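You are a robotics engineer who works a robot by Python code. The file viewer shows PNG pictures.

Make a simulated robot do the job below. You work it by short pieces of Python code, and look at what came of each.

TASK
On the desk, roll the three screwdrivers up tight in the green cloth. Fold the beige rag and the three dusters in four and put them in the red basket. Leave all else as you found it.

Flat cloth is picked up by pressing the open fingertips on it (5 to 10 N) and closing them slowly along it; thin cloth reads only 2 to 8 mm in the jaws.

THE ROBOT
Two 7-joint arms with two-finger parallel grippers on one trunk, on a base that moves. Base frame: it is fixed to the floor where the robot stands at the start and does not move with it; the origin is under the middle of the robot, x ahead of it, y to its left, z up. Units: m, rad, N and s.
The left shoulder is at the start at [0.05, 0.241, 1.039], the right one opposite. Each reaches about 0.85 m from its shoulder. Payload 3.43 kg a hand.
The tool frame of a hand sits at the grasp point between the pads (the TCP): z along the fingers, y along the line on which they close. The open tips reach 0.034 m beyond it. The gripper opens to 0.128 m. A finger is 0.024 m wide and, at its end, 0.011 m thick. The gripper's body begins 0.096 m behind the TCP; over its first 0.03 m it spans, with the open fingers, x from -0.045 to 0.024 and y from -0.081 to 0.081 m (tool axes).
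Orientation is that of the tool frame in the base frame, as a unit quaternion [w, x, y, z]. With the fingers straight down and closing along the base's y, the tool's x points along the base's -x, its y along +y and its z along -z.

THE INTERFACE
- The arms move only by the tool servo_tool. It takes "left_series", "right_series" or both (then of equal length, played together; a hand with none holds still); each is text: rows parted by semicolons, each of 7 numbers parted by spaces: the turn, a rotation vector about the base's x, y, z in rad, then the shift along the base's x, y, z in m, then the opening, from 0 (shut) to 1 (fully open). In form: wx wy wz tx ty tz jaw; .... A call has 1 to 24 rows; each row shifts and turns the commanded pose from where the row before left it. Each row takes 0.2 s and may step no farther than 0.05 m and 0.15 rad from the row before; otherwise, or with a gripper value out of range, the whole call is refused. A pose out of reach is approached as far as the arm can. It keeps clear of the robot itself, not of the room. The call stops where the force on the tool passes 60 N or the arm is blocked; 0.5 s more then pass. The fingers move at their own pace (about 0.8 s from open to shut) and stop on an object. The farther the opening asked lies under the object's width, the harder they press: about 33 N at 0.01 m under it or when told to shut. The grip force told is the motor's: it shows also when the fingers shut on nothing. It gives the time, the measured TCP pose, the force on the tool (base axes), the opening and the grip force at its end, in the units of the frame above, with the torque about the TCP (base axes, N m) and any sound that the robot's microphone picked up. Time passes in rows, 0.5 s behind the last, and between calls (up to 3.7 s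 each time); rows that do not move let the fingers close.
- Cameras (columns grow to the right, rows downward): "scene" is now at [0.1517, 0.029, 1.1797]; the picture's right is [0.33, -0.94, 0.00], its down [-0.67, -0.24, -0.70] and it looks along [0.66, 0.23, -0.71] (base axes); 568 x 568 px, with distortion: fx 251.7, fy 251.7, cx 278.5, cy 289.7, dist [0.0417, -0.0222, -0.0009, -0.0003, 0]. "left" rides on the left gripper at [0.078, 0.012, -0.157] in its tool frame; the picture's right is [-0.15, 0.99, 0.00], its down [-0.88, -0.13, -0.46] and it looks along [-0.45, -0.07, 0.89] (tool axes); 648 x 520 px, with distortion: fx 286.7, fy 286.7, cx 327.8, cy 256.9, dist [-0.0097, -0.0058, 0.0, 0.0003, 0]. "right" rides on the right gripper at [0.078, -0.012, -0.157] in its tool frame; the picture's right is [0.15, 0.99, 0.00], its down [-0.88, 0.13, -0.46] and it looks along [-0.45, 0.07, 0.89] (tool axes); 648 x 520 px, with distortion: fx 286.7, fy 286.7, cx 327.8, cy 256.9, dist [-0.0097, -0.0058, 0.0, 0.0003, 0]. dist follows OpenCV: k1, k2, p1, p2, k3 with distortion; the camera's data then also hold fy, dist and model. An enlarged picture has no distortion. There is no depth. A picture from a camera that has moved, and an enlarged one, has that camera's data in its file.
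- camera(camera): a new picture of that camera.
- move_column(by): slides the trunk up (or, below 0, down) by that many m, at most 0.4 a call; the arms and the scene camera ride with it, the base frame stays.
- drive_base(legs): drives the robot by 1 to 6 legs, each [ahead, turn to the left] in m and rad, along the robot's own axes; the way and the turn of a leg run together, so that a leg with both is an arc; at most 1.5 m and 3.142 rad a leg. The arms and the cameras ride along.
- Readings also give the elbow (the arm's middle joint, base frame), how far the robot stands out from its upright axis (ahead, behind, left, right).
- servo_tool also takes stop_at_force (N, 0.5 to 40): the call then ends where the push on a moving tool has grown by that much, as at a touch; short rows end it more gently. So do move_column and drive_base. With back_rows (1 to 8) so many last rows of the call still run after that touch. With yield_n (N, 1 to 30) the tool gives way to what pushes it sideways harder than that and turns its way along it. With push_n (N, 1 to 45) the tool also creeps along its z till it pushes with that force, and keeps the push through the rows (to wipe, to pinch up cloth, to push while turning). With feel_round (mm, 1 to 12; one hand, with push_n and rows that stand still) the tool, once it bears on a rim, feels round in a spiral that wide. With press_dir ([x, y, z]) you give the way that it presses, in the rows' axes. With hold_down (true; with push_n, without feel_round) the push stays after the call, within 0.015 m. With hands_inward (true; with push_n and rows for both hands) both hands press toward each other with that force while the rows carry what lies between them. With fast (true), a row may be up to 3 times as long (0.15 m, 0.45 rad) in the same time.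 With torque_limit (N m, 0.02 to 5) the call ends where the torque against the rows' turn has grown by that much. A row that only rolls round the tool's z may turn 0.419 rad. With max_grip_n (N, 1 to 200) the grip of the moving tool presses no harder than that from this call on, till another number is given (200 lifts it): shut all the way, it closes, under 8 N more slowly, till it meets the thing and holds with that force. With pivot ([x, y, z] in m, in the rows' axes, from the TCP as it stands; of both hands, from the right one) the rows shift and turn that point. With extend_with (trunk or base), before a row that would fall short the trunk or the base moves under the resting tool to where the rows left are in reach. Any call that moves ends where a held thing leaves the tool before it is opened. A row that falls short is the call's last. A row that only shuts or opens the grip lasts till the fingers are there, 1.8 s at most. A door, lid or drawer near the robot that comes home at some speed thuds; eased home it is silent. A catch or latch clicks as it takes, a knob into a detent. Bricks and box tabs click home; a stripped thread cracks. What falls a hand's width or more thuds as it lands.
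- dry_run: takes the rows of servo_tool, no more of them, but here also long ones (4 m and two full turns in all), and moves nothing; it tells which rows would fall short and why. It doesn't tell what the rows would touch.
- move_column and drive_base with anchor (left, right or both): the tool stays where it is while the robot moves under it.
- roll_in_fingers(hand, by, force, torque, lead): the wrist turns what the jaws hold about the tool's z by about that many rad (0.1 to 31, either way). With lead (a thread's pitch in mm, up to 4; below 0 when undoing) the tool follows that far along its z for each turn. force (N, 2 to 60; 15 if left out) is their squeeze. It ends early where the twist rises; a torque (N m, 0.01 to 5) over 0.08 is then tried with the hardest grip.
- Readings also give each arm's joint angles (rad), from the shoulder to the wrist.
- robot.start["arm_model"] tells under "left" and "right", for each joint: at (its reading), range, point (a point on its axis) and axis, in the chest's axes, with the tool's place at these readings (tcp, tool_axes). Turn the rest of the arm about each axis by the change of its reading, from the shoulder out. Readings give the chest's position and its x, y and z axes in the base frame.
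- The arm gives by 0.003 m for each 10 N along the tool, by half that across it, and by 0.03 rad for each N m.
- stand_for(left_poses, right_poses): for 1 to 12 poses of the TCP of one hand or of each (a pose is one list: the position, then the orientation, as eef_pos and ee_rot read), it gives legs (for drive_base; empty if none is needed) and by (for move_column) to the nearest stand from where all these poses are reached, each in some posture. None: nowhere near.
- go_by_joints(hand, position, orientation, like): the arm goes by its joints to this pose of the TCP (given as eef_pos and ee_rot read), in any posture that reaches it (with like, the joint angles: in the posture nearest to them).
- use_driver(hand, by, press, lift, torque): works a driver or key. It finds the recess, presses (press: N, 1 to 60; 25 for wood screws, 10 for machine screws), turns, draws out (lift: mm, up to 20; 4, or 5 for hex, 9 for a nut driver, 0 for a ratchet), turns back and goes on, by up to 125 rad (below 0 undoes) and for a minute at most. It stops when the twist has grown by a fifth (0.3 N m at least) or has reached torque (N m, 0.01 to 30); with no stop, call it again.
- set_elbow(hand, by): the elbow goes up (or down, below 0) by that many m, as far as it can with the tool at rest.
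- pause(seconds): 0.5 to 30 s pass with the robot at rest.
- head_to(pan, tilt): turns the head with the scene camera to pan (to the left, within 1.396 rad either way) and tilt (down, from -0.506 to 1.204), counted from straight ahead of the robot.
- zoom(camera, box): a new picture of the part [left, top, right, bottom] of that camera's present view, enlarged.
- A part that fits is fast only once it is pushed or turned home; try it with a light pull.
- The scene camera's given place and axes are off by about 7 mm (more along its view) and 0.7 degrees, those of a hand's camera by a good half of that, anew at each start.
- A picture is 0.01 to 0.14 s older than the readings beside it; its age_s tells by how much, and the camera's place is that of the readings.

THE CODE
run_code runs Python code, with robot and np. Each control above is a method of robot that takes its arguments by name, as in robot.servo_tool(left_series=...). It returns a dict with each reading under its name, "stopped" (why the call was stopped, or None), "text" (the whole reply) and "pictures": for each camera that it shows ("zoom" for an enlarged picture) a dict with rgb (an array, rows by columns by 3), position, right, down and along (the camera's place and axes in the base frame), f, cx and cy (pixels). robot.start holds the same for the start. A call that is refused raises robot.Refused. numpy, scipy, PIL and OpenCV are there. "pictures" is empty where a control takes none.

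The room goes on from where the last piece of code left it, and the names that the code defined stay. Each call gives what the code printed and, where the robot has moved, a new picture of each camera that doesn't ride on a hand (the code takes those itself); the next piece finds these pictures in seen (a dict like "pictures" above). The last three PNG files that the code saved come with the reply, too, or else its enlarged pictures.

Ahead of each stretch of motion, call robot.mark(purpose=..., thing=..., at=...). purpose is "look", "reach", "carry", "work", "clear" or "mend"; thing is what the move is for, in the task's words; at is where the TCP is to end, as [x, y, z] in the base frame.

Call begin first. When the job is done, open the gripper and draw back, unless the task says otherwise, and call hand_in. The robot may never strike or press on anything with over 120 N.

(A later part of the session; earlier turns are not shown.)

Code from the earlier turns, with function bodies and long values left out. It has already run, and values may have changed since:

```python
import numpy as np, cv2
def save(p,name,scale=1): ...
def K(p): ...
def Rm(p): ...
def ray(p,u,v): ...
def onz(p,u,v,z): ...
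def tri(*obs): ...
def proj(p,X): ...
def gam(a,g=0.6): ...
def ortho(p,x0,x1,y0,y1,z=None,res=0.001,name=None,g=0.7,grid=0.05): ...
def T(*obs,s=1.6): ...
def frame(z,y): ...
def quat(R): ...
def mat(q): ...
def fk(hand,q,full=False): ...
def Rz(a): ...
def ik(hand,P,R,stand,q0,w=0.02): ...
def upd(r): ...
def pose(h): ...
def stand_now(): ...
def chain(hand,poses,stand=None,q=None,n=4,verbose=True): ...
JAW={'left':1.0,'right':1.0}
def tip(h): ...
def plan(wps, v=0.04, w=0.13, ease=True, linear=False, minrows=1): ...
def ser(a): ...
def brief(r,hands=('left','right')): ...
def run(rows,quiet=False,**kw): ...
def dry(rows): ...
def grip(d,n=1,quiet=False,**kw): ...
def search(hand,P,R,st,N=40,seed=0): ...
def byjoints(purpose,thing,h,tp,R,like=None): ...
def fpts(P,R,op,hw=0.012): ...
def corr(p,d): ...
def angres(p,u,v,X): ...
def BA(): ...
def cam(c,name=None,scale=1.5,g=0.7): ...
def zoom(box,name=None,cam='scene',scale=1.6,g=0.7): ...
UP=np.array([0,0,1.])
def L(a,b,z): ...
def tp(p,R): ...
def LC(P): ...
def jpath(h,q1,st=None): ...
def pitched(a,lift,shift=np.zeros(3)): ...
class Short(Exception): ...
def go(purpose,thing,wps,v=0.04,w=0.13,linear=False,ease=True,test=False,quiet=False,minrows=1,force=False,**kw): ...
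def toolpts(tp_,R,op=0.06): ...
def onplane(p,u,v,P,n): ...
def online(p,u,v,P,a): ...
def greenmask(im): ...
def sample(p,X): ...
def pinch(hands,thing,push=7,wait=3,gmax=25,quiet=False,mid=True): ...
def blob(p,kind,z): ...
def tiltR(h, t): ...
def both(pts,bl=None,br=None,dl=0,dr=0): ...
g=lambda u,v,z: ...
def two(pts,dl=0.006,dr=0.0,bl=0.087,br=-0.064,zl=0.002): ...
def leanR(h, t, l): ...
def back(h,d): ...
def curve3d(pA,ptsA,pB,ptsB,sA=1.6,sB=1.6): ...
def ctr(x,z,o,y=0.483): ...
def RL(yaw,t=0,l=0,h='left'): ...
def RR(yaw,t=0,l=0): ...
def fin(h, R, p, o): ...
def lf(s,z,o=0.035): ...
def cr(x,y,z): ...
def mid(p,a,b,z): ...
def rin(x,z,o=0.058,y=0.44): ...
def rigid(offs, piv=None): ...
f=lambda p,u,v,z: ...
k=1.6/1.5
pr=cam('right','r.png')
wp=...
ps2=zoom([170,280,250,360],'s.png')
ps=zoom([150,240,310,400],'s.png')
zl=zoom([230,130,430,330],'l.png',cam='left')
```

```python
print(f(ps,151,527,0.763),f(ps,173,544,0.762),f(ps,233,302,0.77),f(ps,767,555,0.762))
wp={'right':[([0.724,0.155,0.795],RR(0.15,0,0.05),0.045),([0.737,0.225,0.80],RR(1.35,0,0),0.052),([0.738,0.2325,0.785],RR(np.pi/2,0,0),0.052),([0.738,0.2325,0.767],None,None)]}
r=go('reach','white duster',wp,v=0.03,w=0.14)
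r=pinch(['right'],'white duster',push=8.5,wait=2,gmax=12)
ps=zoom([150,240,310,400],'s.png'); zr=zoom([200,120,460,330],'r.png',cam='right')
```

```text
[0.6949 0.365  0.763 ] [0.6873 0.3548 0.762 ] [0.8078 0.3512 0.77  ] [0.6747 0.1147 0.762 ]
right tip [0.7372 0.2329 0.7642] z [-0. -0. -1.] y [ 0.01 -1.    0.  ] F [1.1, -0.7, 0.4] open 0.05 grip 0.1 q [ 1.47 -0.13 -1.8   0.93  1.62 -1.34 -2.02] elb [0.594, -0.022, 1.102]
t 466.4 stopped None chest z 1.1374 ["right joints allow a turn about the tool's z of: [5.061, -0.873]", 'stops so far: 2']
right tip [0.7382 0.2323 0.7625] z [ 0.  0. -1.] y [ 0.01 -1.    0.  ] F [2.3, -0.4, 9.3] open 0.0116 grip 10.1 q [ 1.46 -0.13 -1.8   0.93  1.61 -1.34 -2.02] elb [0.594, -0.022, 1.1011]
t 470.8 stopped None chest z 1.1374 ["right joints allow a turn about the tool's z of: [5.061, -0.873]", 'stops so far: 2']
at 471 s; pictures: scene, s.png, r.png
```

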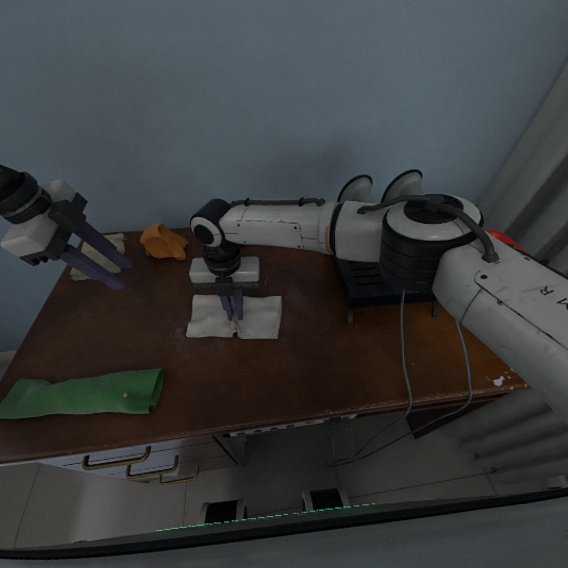

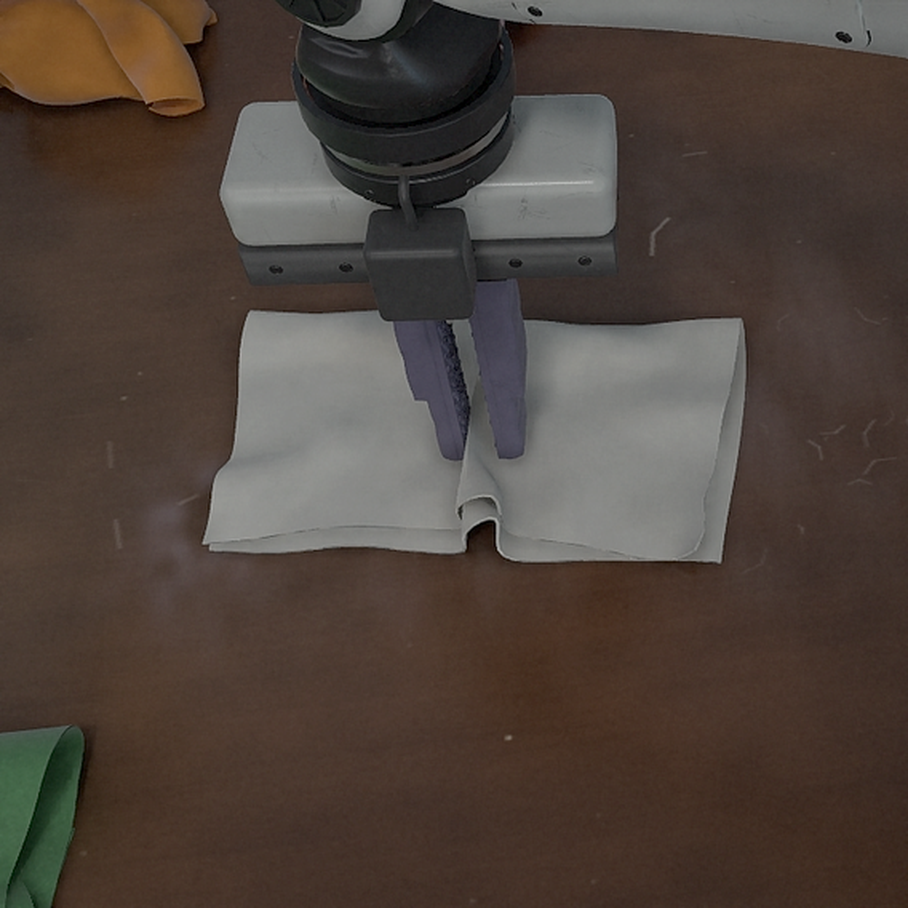

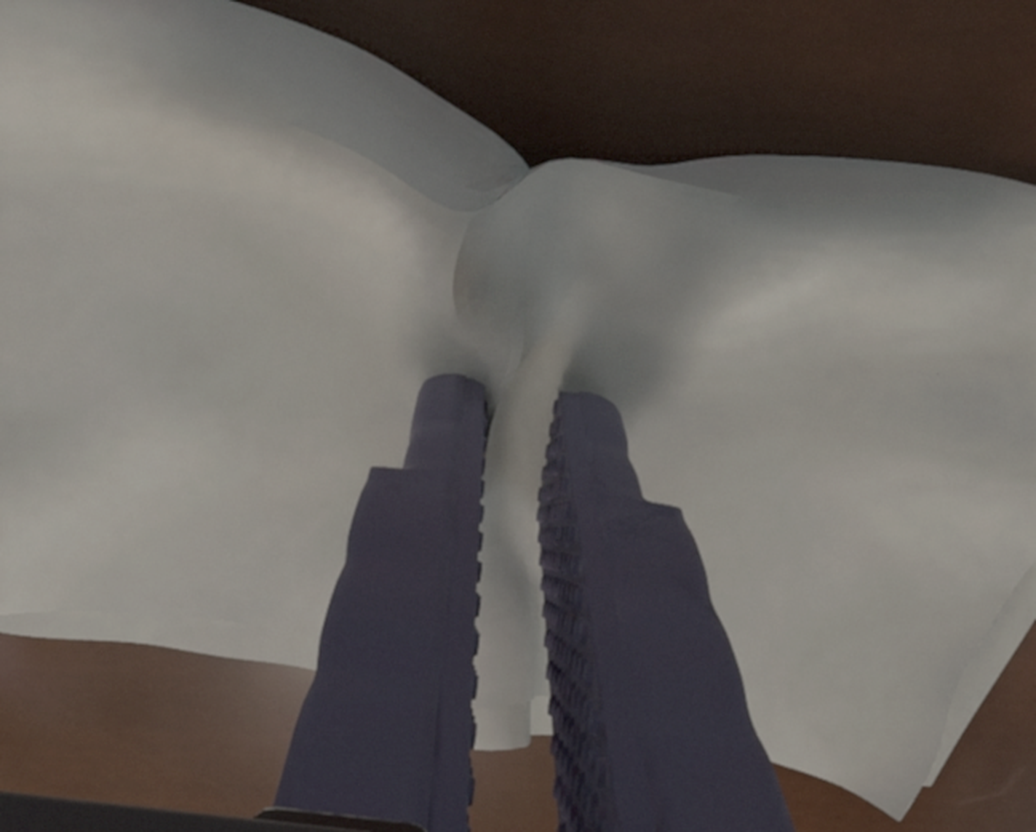

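```python
grip({'right':0},max_grip_n=25)
r=go('work','white duster',{'right':[([0.738,0.2325,0.80],None,None),([0.725,0.228,0.915],RR(1.45,0,0),None)]},v=[0.012,0.03])
ps=zoom([150,200,310,360],'s.png'); pr=cam('right','r.png'); pl=cam('left','l.png')
```

```text
right tip [0.738  0.2332 0.7624] z [ 0.  0. -1.] y [ 0.01 -1.   -0.  ] F [1.5, 0.1, 7.1] open 0.0032 grip 21.5 q [ 1.46 -0.13 -1.79  0.93  1.61 -1.34 -2.02] elb [0.594, -0.023, 1.1]
t 471.6 stopped None chest z 1.1374 ["right joints allow a turn about the tool's z of: [5.061, -0.873]", 'stops so far: 2']
right tip [0.7241 0.2278 0.9112] z [-0.   -0.01 -1.  ] y [-0.13 -0.99  0.01] F [0.7, -0.6, -1.6] open 0.0029 grip 33.5 q [ 1.72 -0.06 -1.65  1.09  1.74 -1.57 -1.82] elb [0.598, -0.044, 1.181]
t 473.8 stopped None chest z 1.1365 ["right joints allow a turn about the tool's z of: [4.887, -1.047]", 'stops so far: 2']
at 475 s; pictures: scene, s.png, r.png, l.png
```

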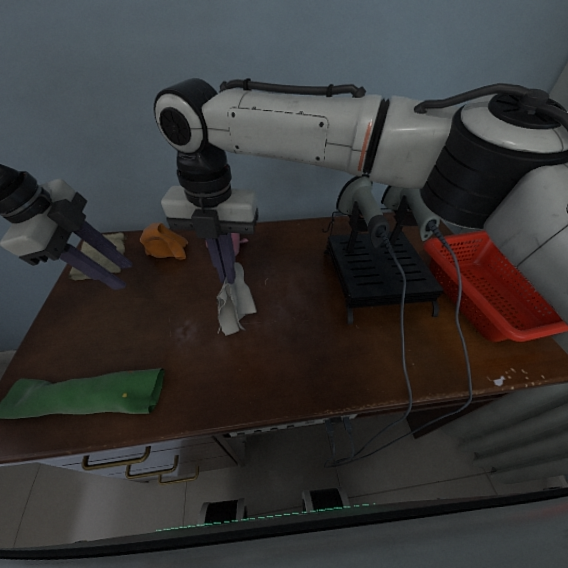

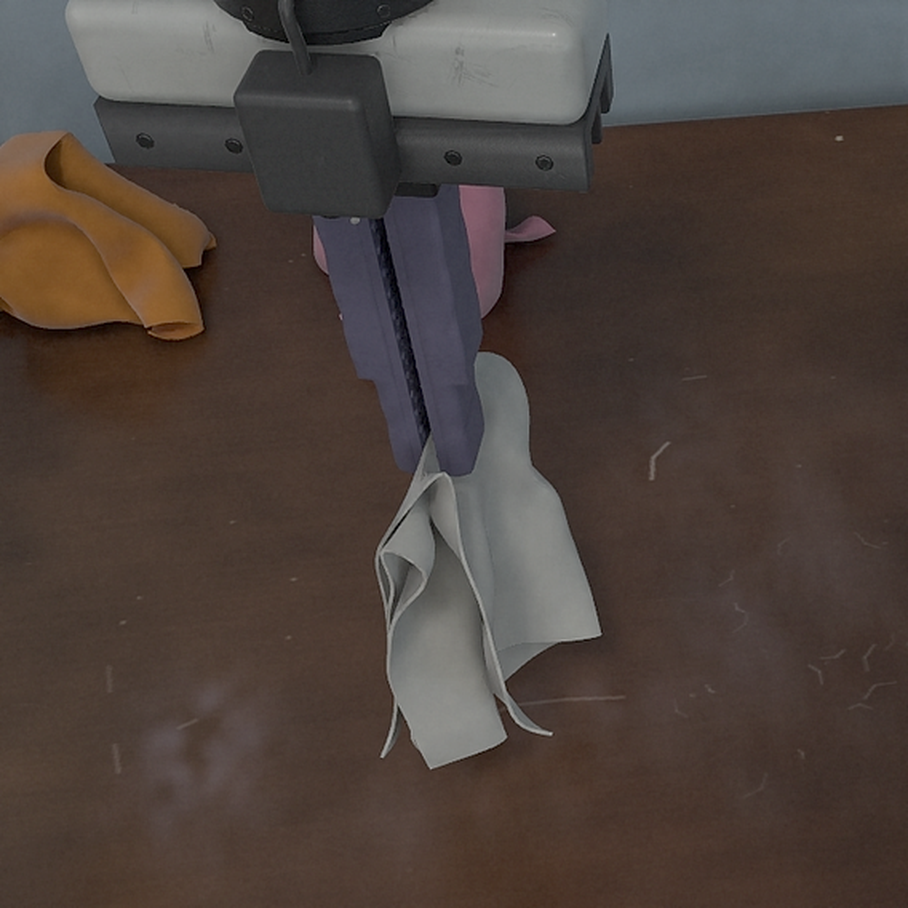

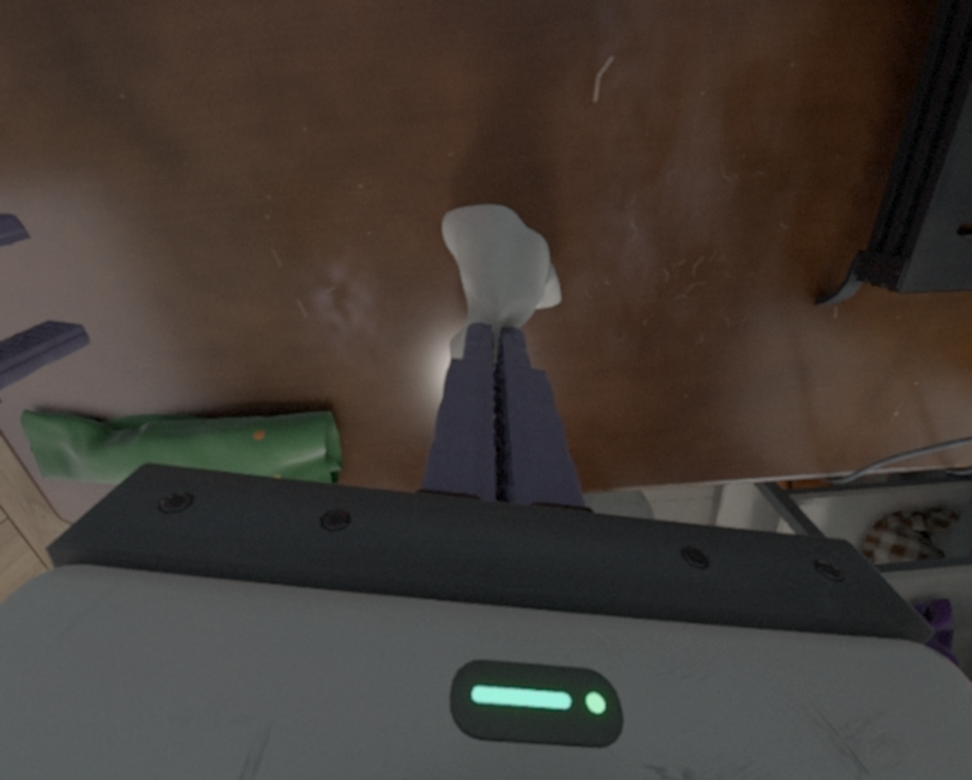

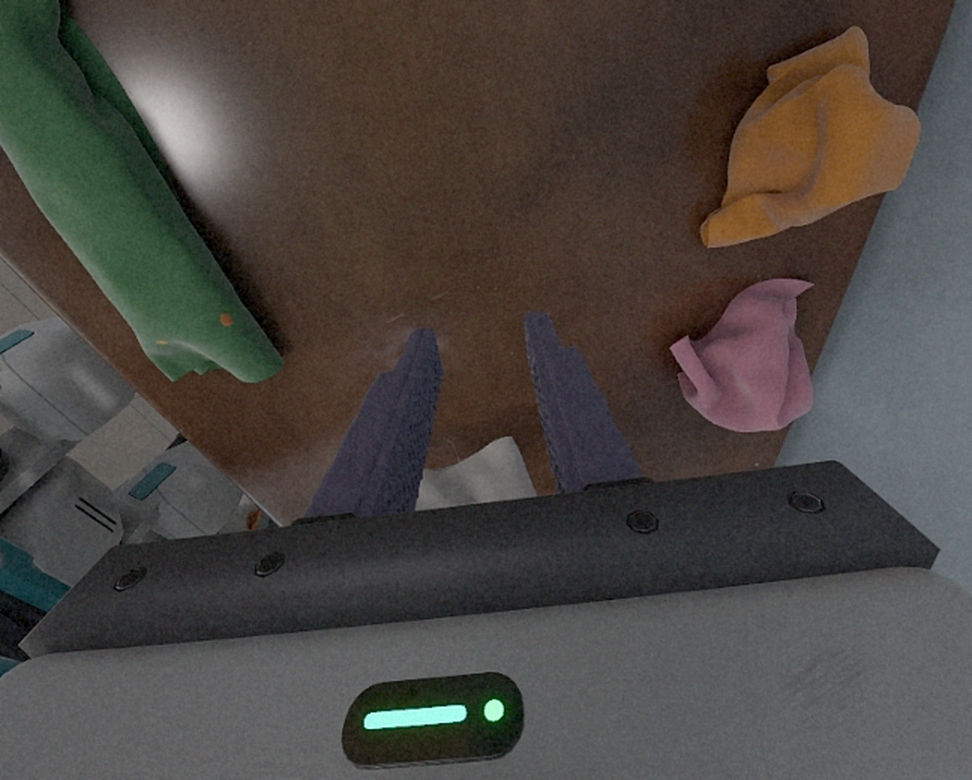

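```python
pS=cam('scene'); pc=zoom([420,380,568,528],'c.png'); pb=zoom([410,200,568,358],'b.png')
for u,v in [(458,442),(480,468),(520,478),(560,480)]: print('curtain',onz(pS,u,v,0.03))
pz=zoom([195,255,275,345],'s.png')
```

```text
curtain [ 0.5693 -0.6338  0.03  ]
curtain [ 0.476  -0.6783  0.03  ]
curtain [ 0.4352 -0.8217  0.03  ]
curtain [ 0.416  -0.9835  0.03  ]
at 476 s; pictures: c.png, b.png, s.png
```

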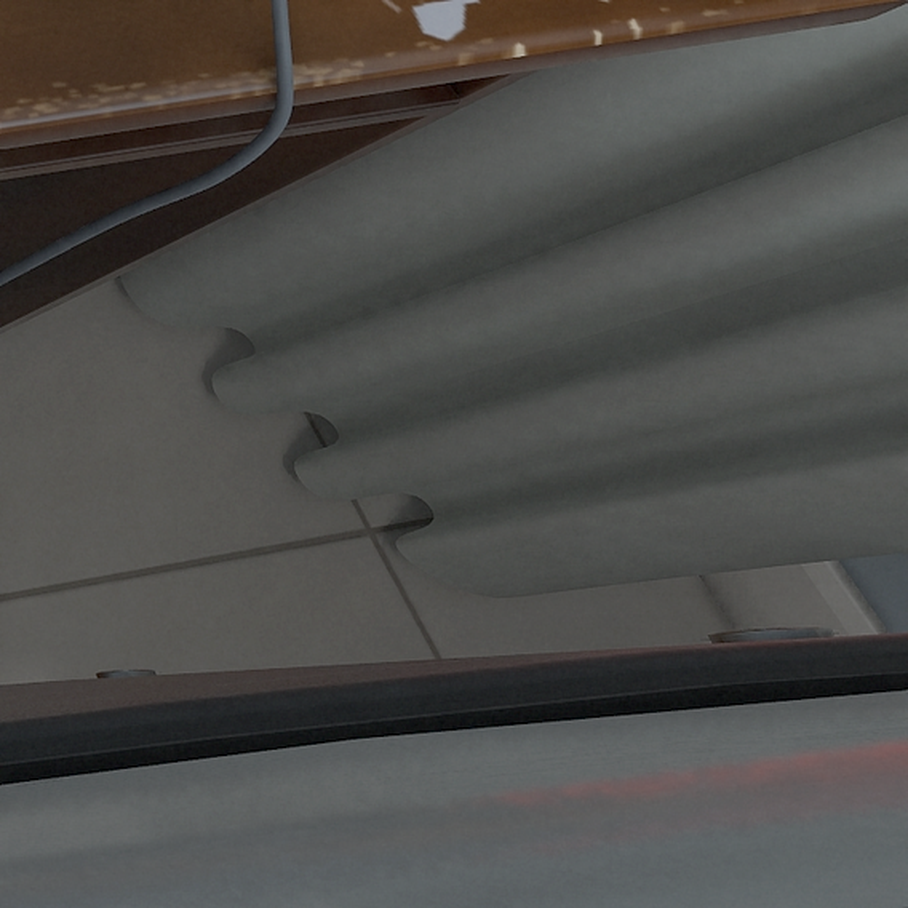

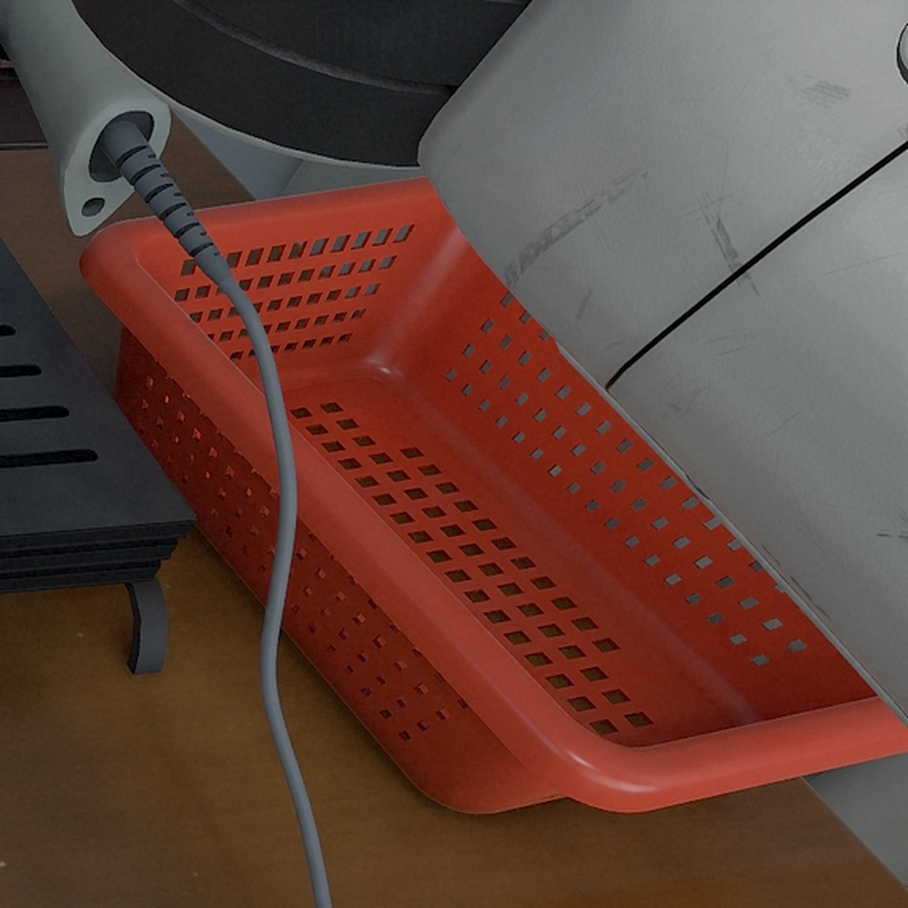

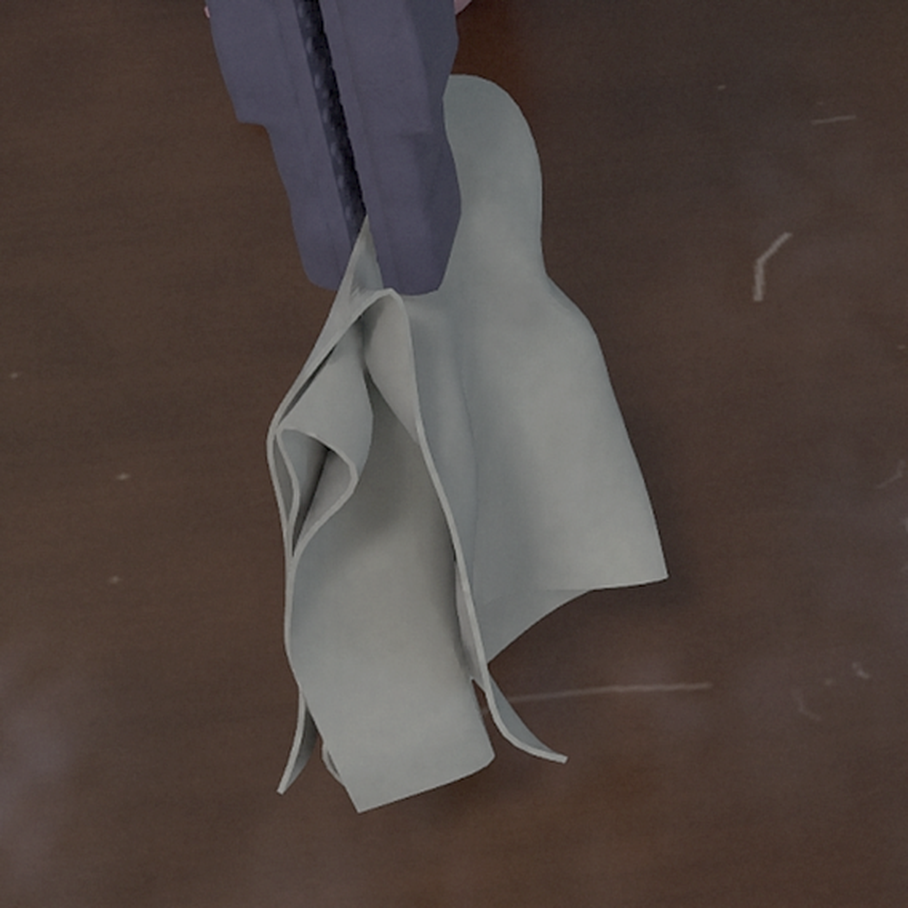

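```python
wp={'right':[([0.66,0.14,1.03],RR(1.1,0,0),None),([0.62,-0.05,1.085],RR(0.5,0,0),None),([0.63,-0.27,1.085],RR(0.1,-0.05,0),None),([0.70,-0.39,1.06],RR(0,-0.1,0),None),([0.80,-0.40,1.00],RR(0,-0.2,0),None)]}
if go('carry','white duster',wp,v=0.04,test=True):
    r=go('carry','white duster',wp,v=0.04)
pr=cam('right','r.png'); pb=zoom([390,140,568,358],'b.png')
```

```text
23 rows every row is in reach
right tip [ 0.801  -0.401   0.9995] z [ 0.2   0.   -0.98] y [-0.98 -0.   -0.2 ] F [-0.6, -0.2, -0.3] open 0.0027 grip 32.9 q [ 2.06  1.09 -1.93  0.98  1.73 -1.55 -1.66] elb [0.454, -0.357, 1.206]
t 480.8 stopped None chest z 1.1378 ["right joints allow a turn about the tool's z of: [4.712, -1.222]", 'stops so far: 2']
at 481 s; pictures: scene, r.png, b.png
```

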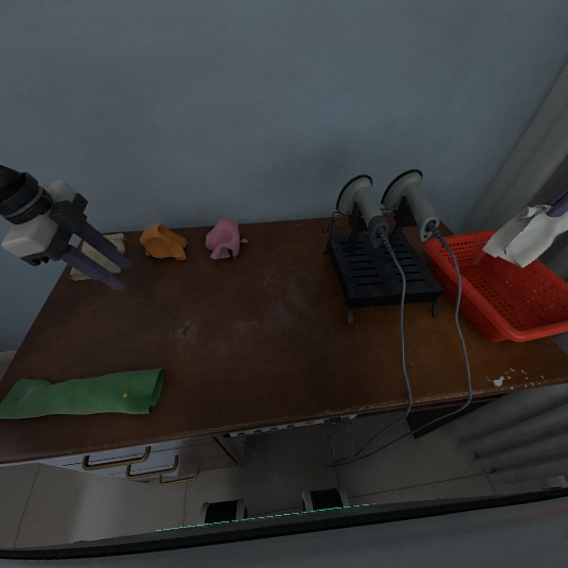

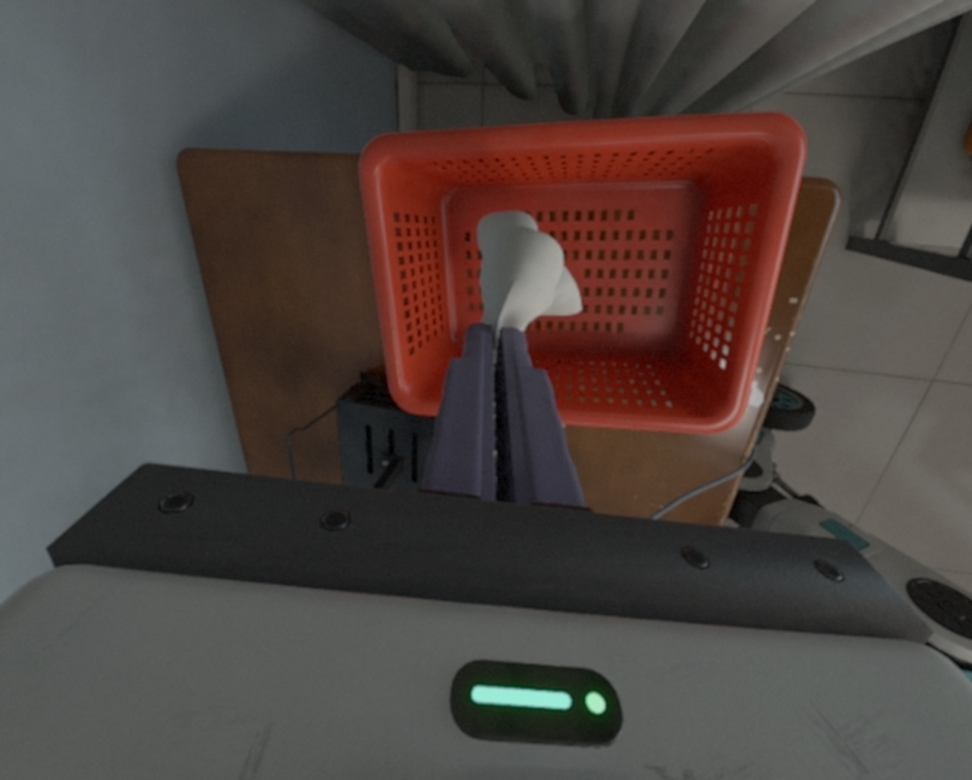

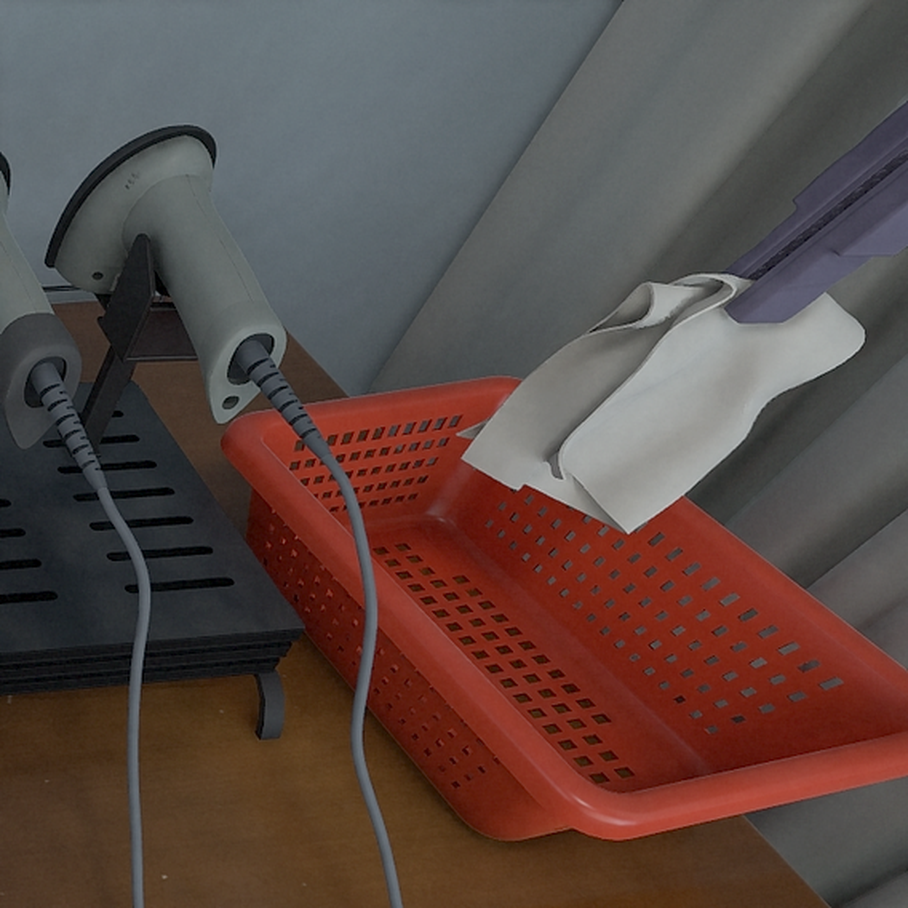

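```python
for n,(u,v) in dict(farR=(442,186),nearR=(703,180),nearL=(686,350),farL=(452,347)).items(): print('floor',n,onz(pr,u/1.5,v/1.5,0.765))
for n,(u,v) in dict(farR=(380,152),nearR=(785,135),nearL=(728,412),farL=(405,400)).items(): print('rim in',n,onz(pr,u/1.5,v/1.5,0.845))
print('rim pt',T((pb,600,815),(pr,728*k,420*k)), T((pb,240,432),(pr,402*k,402*k)))
print('corner low',T((pb,628,533),(pr,581*k,312*k)))
pb0=pb; prB=pr
ortho(pr,0.55,1.05,-0.6,-0.2,z=0.765,res=0.0006,name='o.png')
zr=zoom([270,100,430,260],'r.png',cam='right')
```

```text
floor farR [ 0.9054 -0.4573  0.765 ]
floor nearR [ 0.6812 -0.4966  0.765 ]
floor nearL [ 0.6458 -0.3504  0.765 ]
floor farL [ 0.8778 -0.301   0.765 ]
rim in farR [ 0.9313 -0.4767  0.845 ]
rim in nearR [ 0.6587 -0.5254  0.845 ]
rim in nearL [ 0.6209 -0.3299  0.845 ]
rim in farL [ 0.8977 -0.2702  0.845 ]
rim pt (array([ 0.6194, -0.3237,  0.8471]), [0.0002, 0.0002]) (array([ 0.8983, -0.2699,  0.8477]), [0.0014, 0.0014])
corner low (array([ 0.7593, -0.3984,  0.8901]), [0.0003, 0.0003])
at 482 s; pictures: o.png, r.png
```

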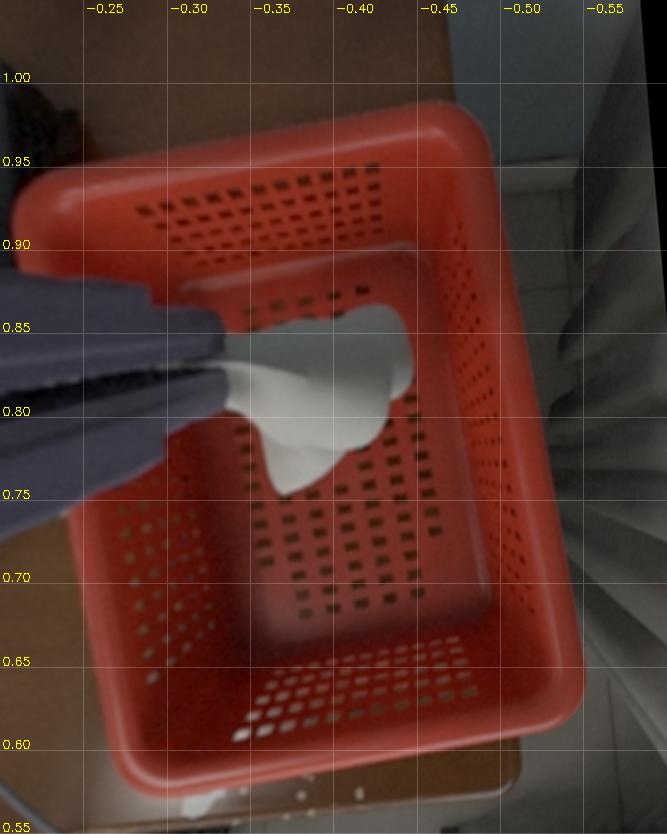

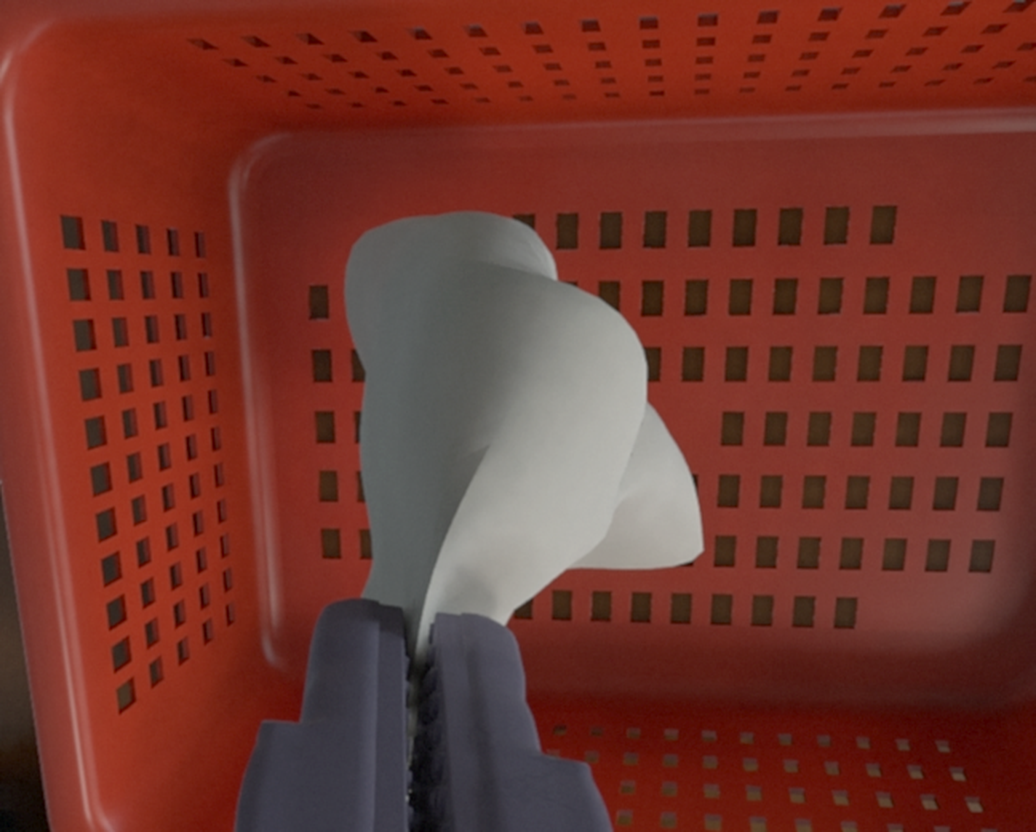

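```python
BY=0.19; BC=np.array([0.778,-0.401,0]); ea=np.array([np.cos(BY),np.sin(BY),0]); eb=np.array([-np.sin(BY),np.cos(BY),0])
def BP(a,b,z): return BC+a*ea+b*eb+z*UP
def toB(p): d=np.array(p)-BC; return np.array([d@ea,d@eb,d[2]]).round(4)
wp={'right':[(BP(0.135,0.0,0.965),RR(BY,-0.7,0),None)]}
r=go('carry','white duster',wp,v=0.035)
pr=cam('right','r.png'); pb=zoom([410,170,568,328],'b.png')
```

```text
right tip [ 0.9102 -0.3754  0.9652] z [ 0.63  0.12 -0.77] y [-0.75 -0.14 -0.64] F [-0.1, -0.2, -0.7] open 0.0029 grip 32.6 q [ 1.83  1.19 -1.82  1.09  1.85 -0.93 -1.88] elb [0.441, -0.372, 1.16]
t 483.4 stopped None chest z 1.1308 ["right joints allow a turn about the tool's z of: [5.061, -1.047]", 'stops so far: 2']
at 484 s; pictures: scene, r.png, b.png
```

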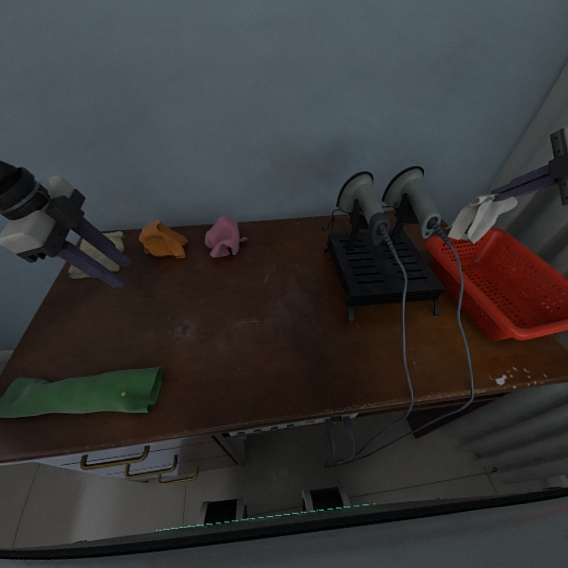

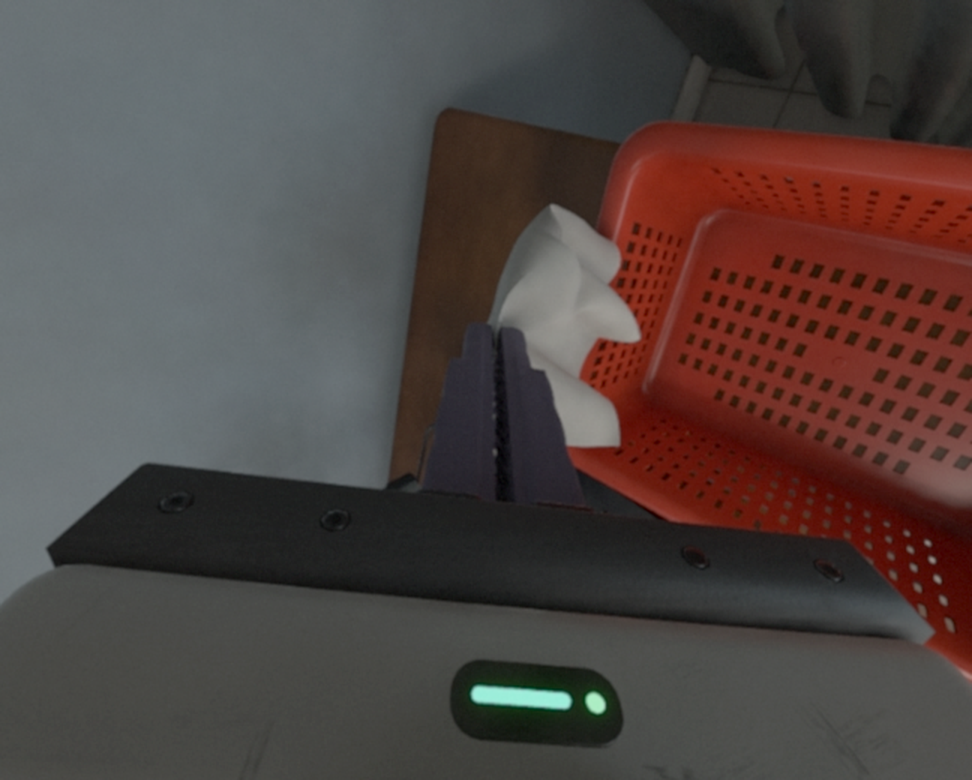

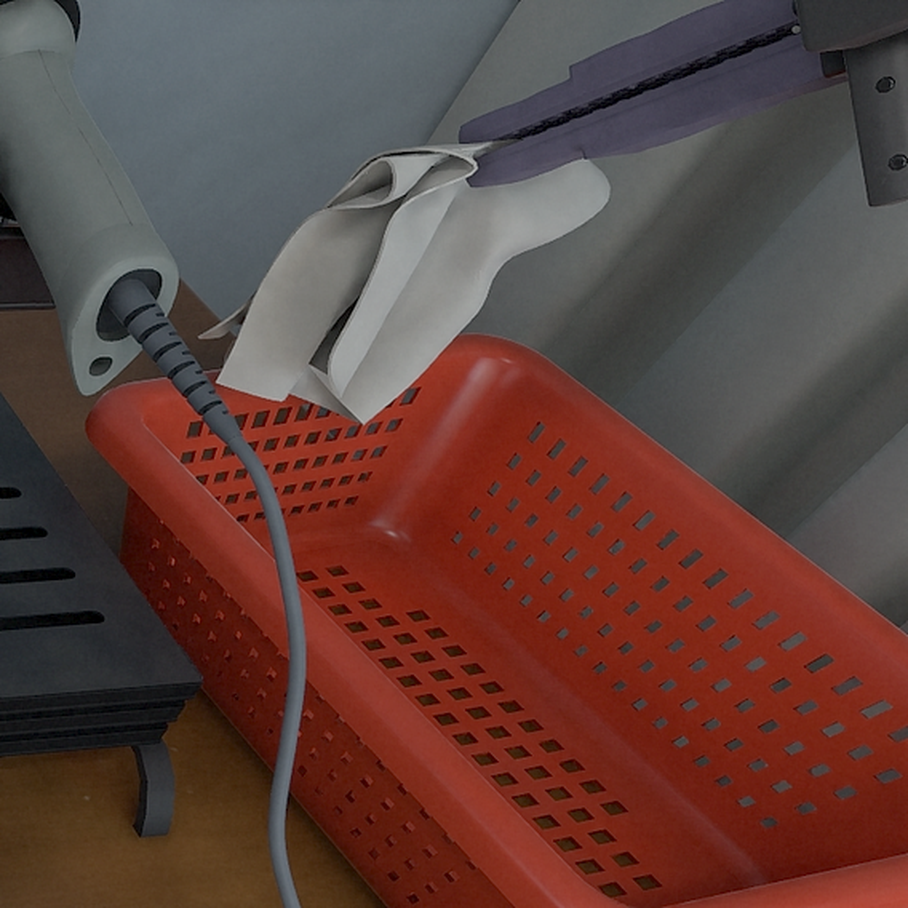

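```python
for a_,b_ in [((362,423),(640,340)),((329,375),(618,444)),((340,397),(618,444)),((340,397),(618,270)),((610,190),(552,206))]:
    x,e=T((pb,*a_),(pr,b_[0]*k,b_[1]*k)); print(toB(x),e)
zr=zoom([290,120,470,320],'r.png',cam='right')
pb2=zoom([440,185,525,250],'b.png')
```

```text
[0.1045 0.0067 0.8516] [0.0003, 0.0003]
[0.0893 0.0604 0.8939] [0.0048, 0.0048]
[0.0854 0.0596 0.8905] [0.0002, 0.0002]
[ 0.1417 -0.0273  0.83  ] [0.0018, 0.0018]
[ 0.1269 -0.0655  0.9462] [0.0018, 0.0018]
at 484 s; pictures: r.png, b.png
```

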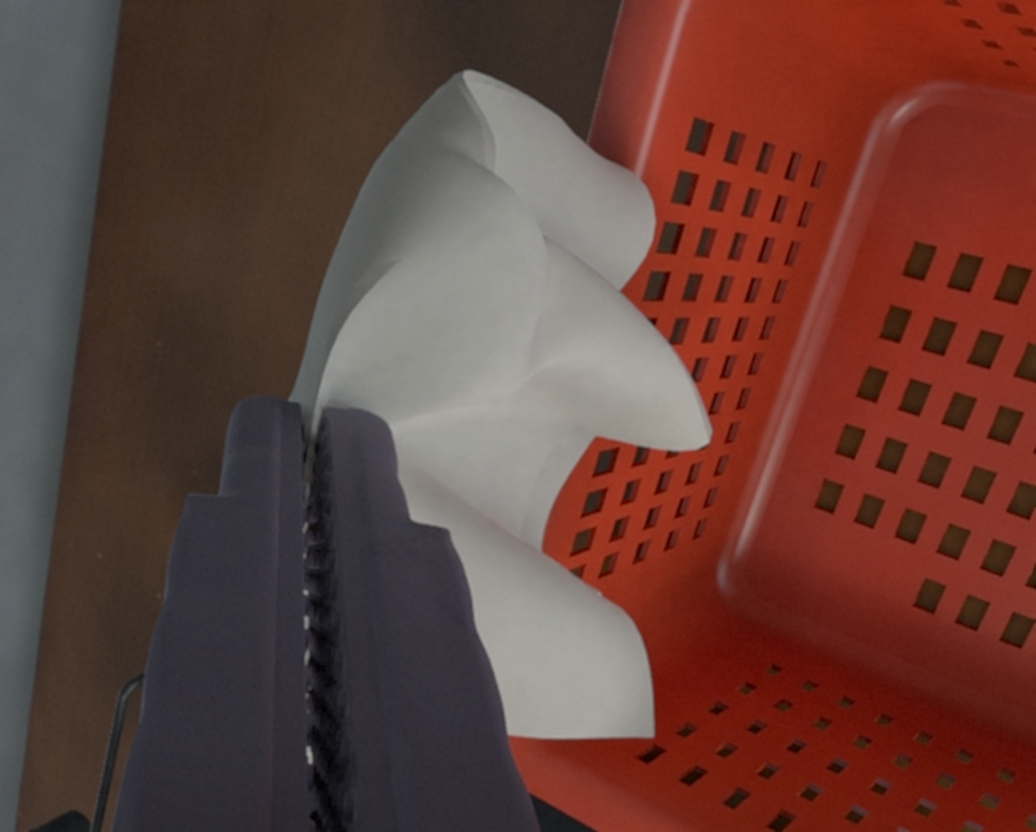

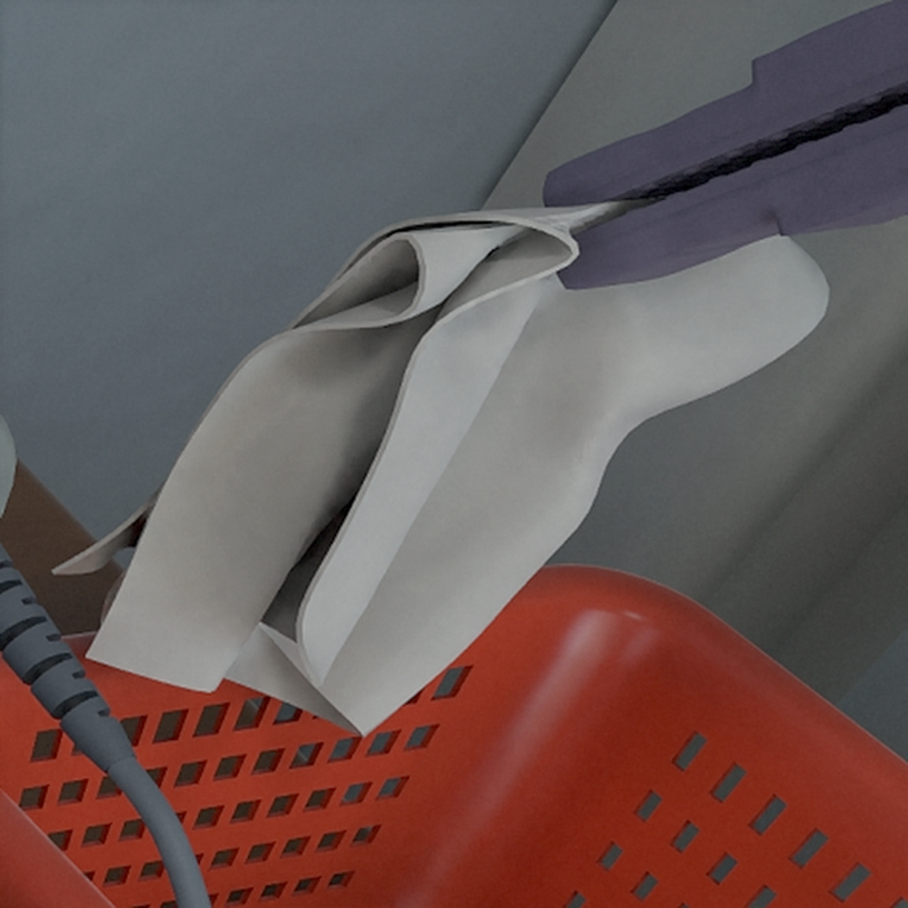

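```python
wp={'right':[(BP(0.02,0,0.945),RR(BY,-0.25,0),None),(BP(-0.065,0,0.905),RR(BY,0.05,0),None),(BP(-0.058,0,0.868),RR(BY,0.1,0),None),(BP(-0.025,0,0.832),RR(BY,0.1,0),None),(BP(0.008,0,0.803),RR(BY,0.08,0),None)]}
if go('carry','white duster',wp,v=[0.035,0.035,0.02,0.015,0.015],test=True):
    r=go('carry','white duster',wp,v=[0.035,0.035,0.02,0.015,0.015])
pr=cam('right','r.png'); pb=zoom([440,220,568,348],'b.png')
```

```text
16 rows every row is in reach
right tip [ 0.7865 -0.398   0.8032] z [-0.08 -0.01 -1.  ] y [-0.98 -0.19  0.08] F [-0.7, -0.7, 0.5] open 0.0027 grip 32.9 q [ 1.58  0.86 -1.95  0.61  1.85 -1.44 -1.98] elb [0.525, -0.309, 1.127]
t 487.0 stopped None chest z 1.1315 ["right joints allow a turn about the tool's z of: [5.061, -1.047]", 'stops so far: 2']
at 487 s; pictures: scene, r.png, b.png
```

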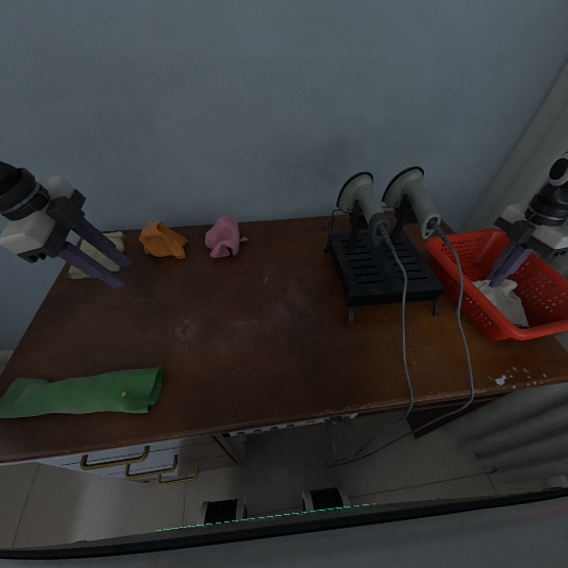

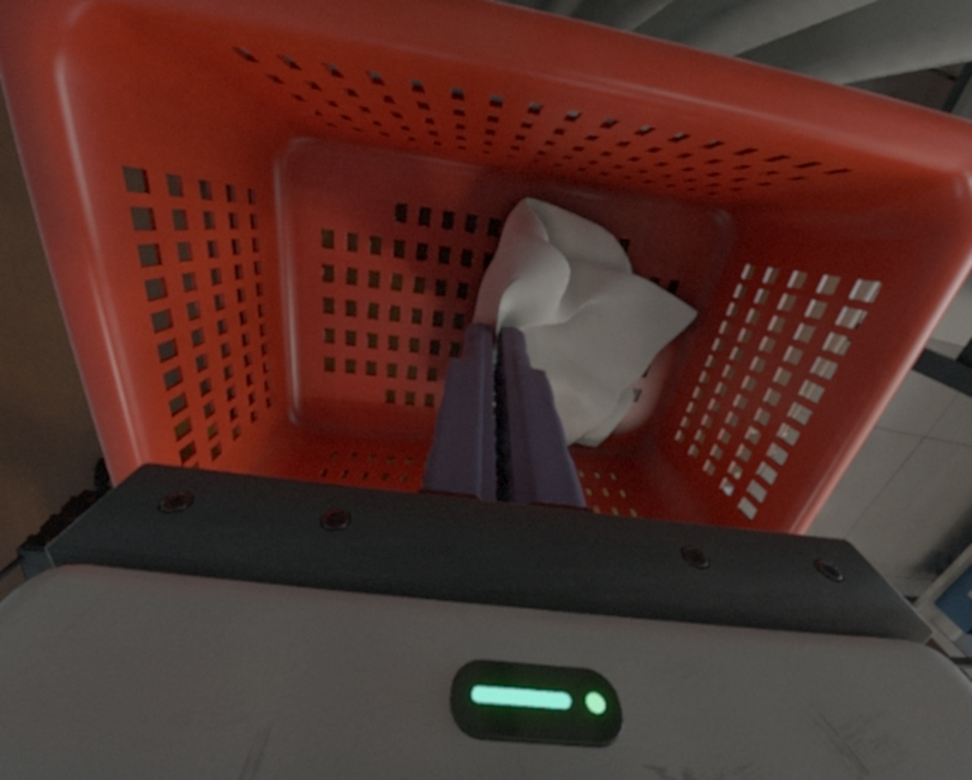

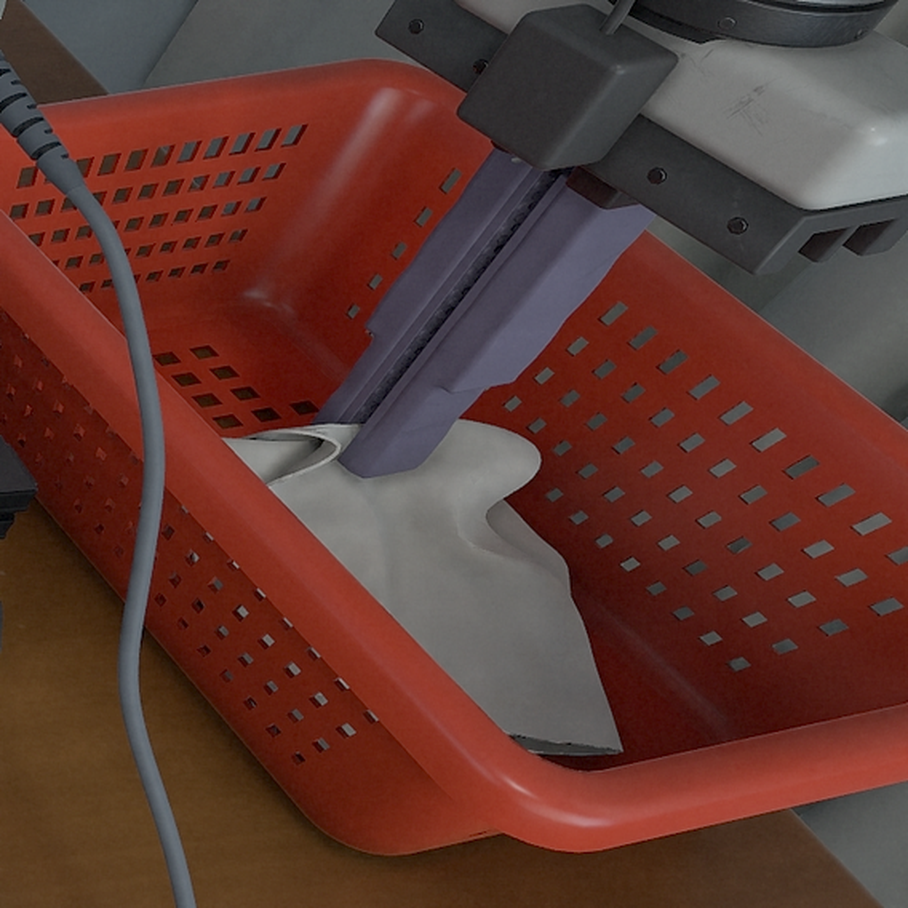

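```python
r=go('carry','white duster',{'right':[(BP(0.028,0.0,0.79),RR(BY,0.05,0),None)]},v=0.012,quiet=True)
robot.mark(purpose='clear',thing='white duster',at=[float(x) for x in pose('right')[0]])
grip({'right':0.02},max_grip_n=200,quiet=True)
r=go('clear','white duster',{'right':[(BP(0.045,0.0,0.80),RR(BY,0.0,0),None),(BP(0.03,0.02,0.88),RR(BY,-0.1,0),0.04)]},v=0.025)
pr=cam('right','r.png'); pb=zoom([440,220,568,348],'b.png'); zr=zoom([290,90,510,300],'z.png',cam='right')
```

```text
right tip [ 0.8037 -0.3756  0.8801] z [ 0.1   0.03 -0.99] y [-0.98 -0.19 -0.11] F [1.4, -0.7, -1.1] open 0.0408 grip 0.0 q [ 1.81  1.05 -1.95  0.98  1.79 -1.4  -1.81] elb [0.477, -0.349, 1.165]
t 491.1 stopped None chest z 1.1312 ["right joints allow a turn about the tool's z of: [4.887, -1.047]", 'stops so far: 2']
at 491 s; pictures: scene, r.png, b.png, z.png
```

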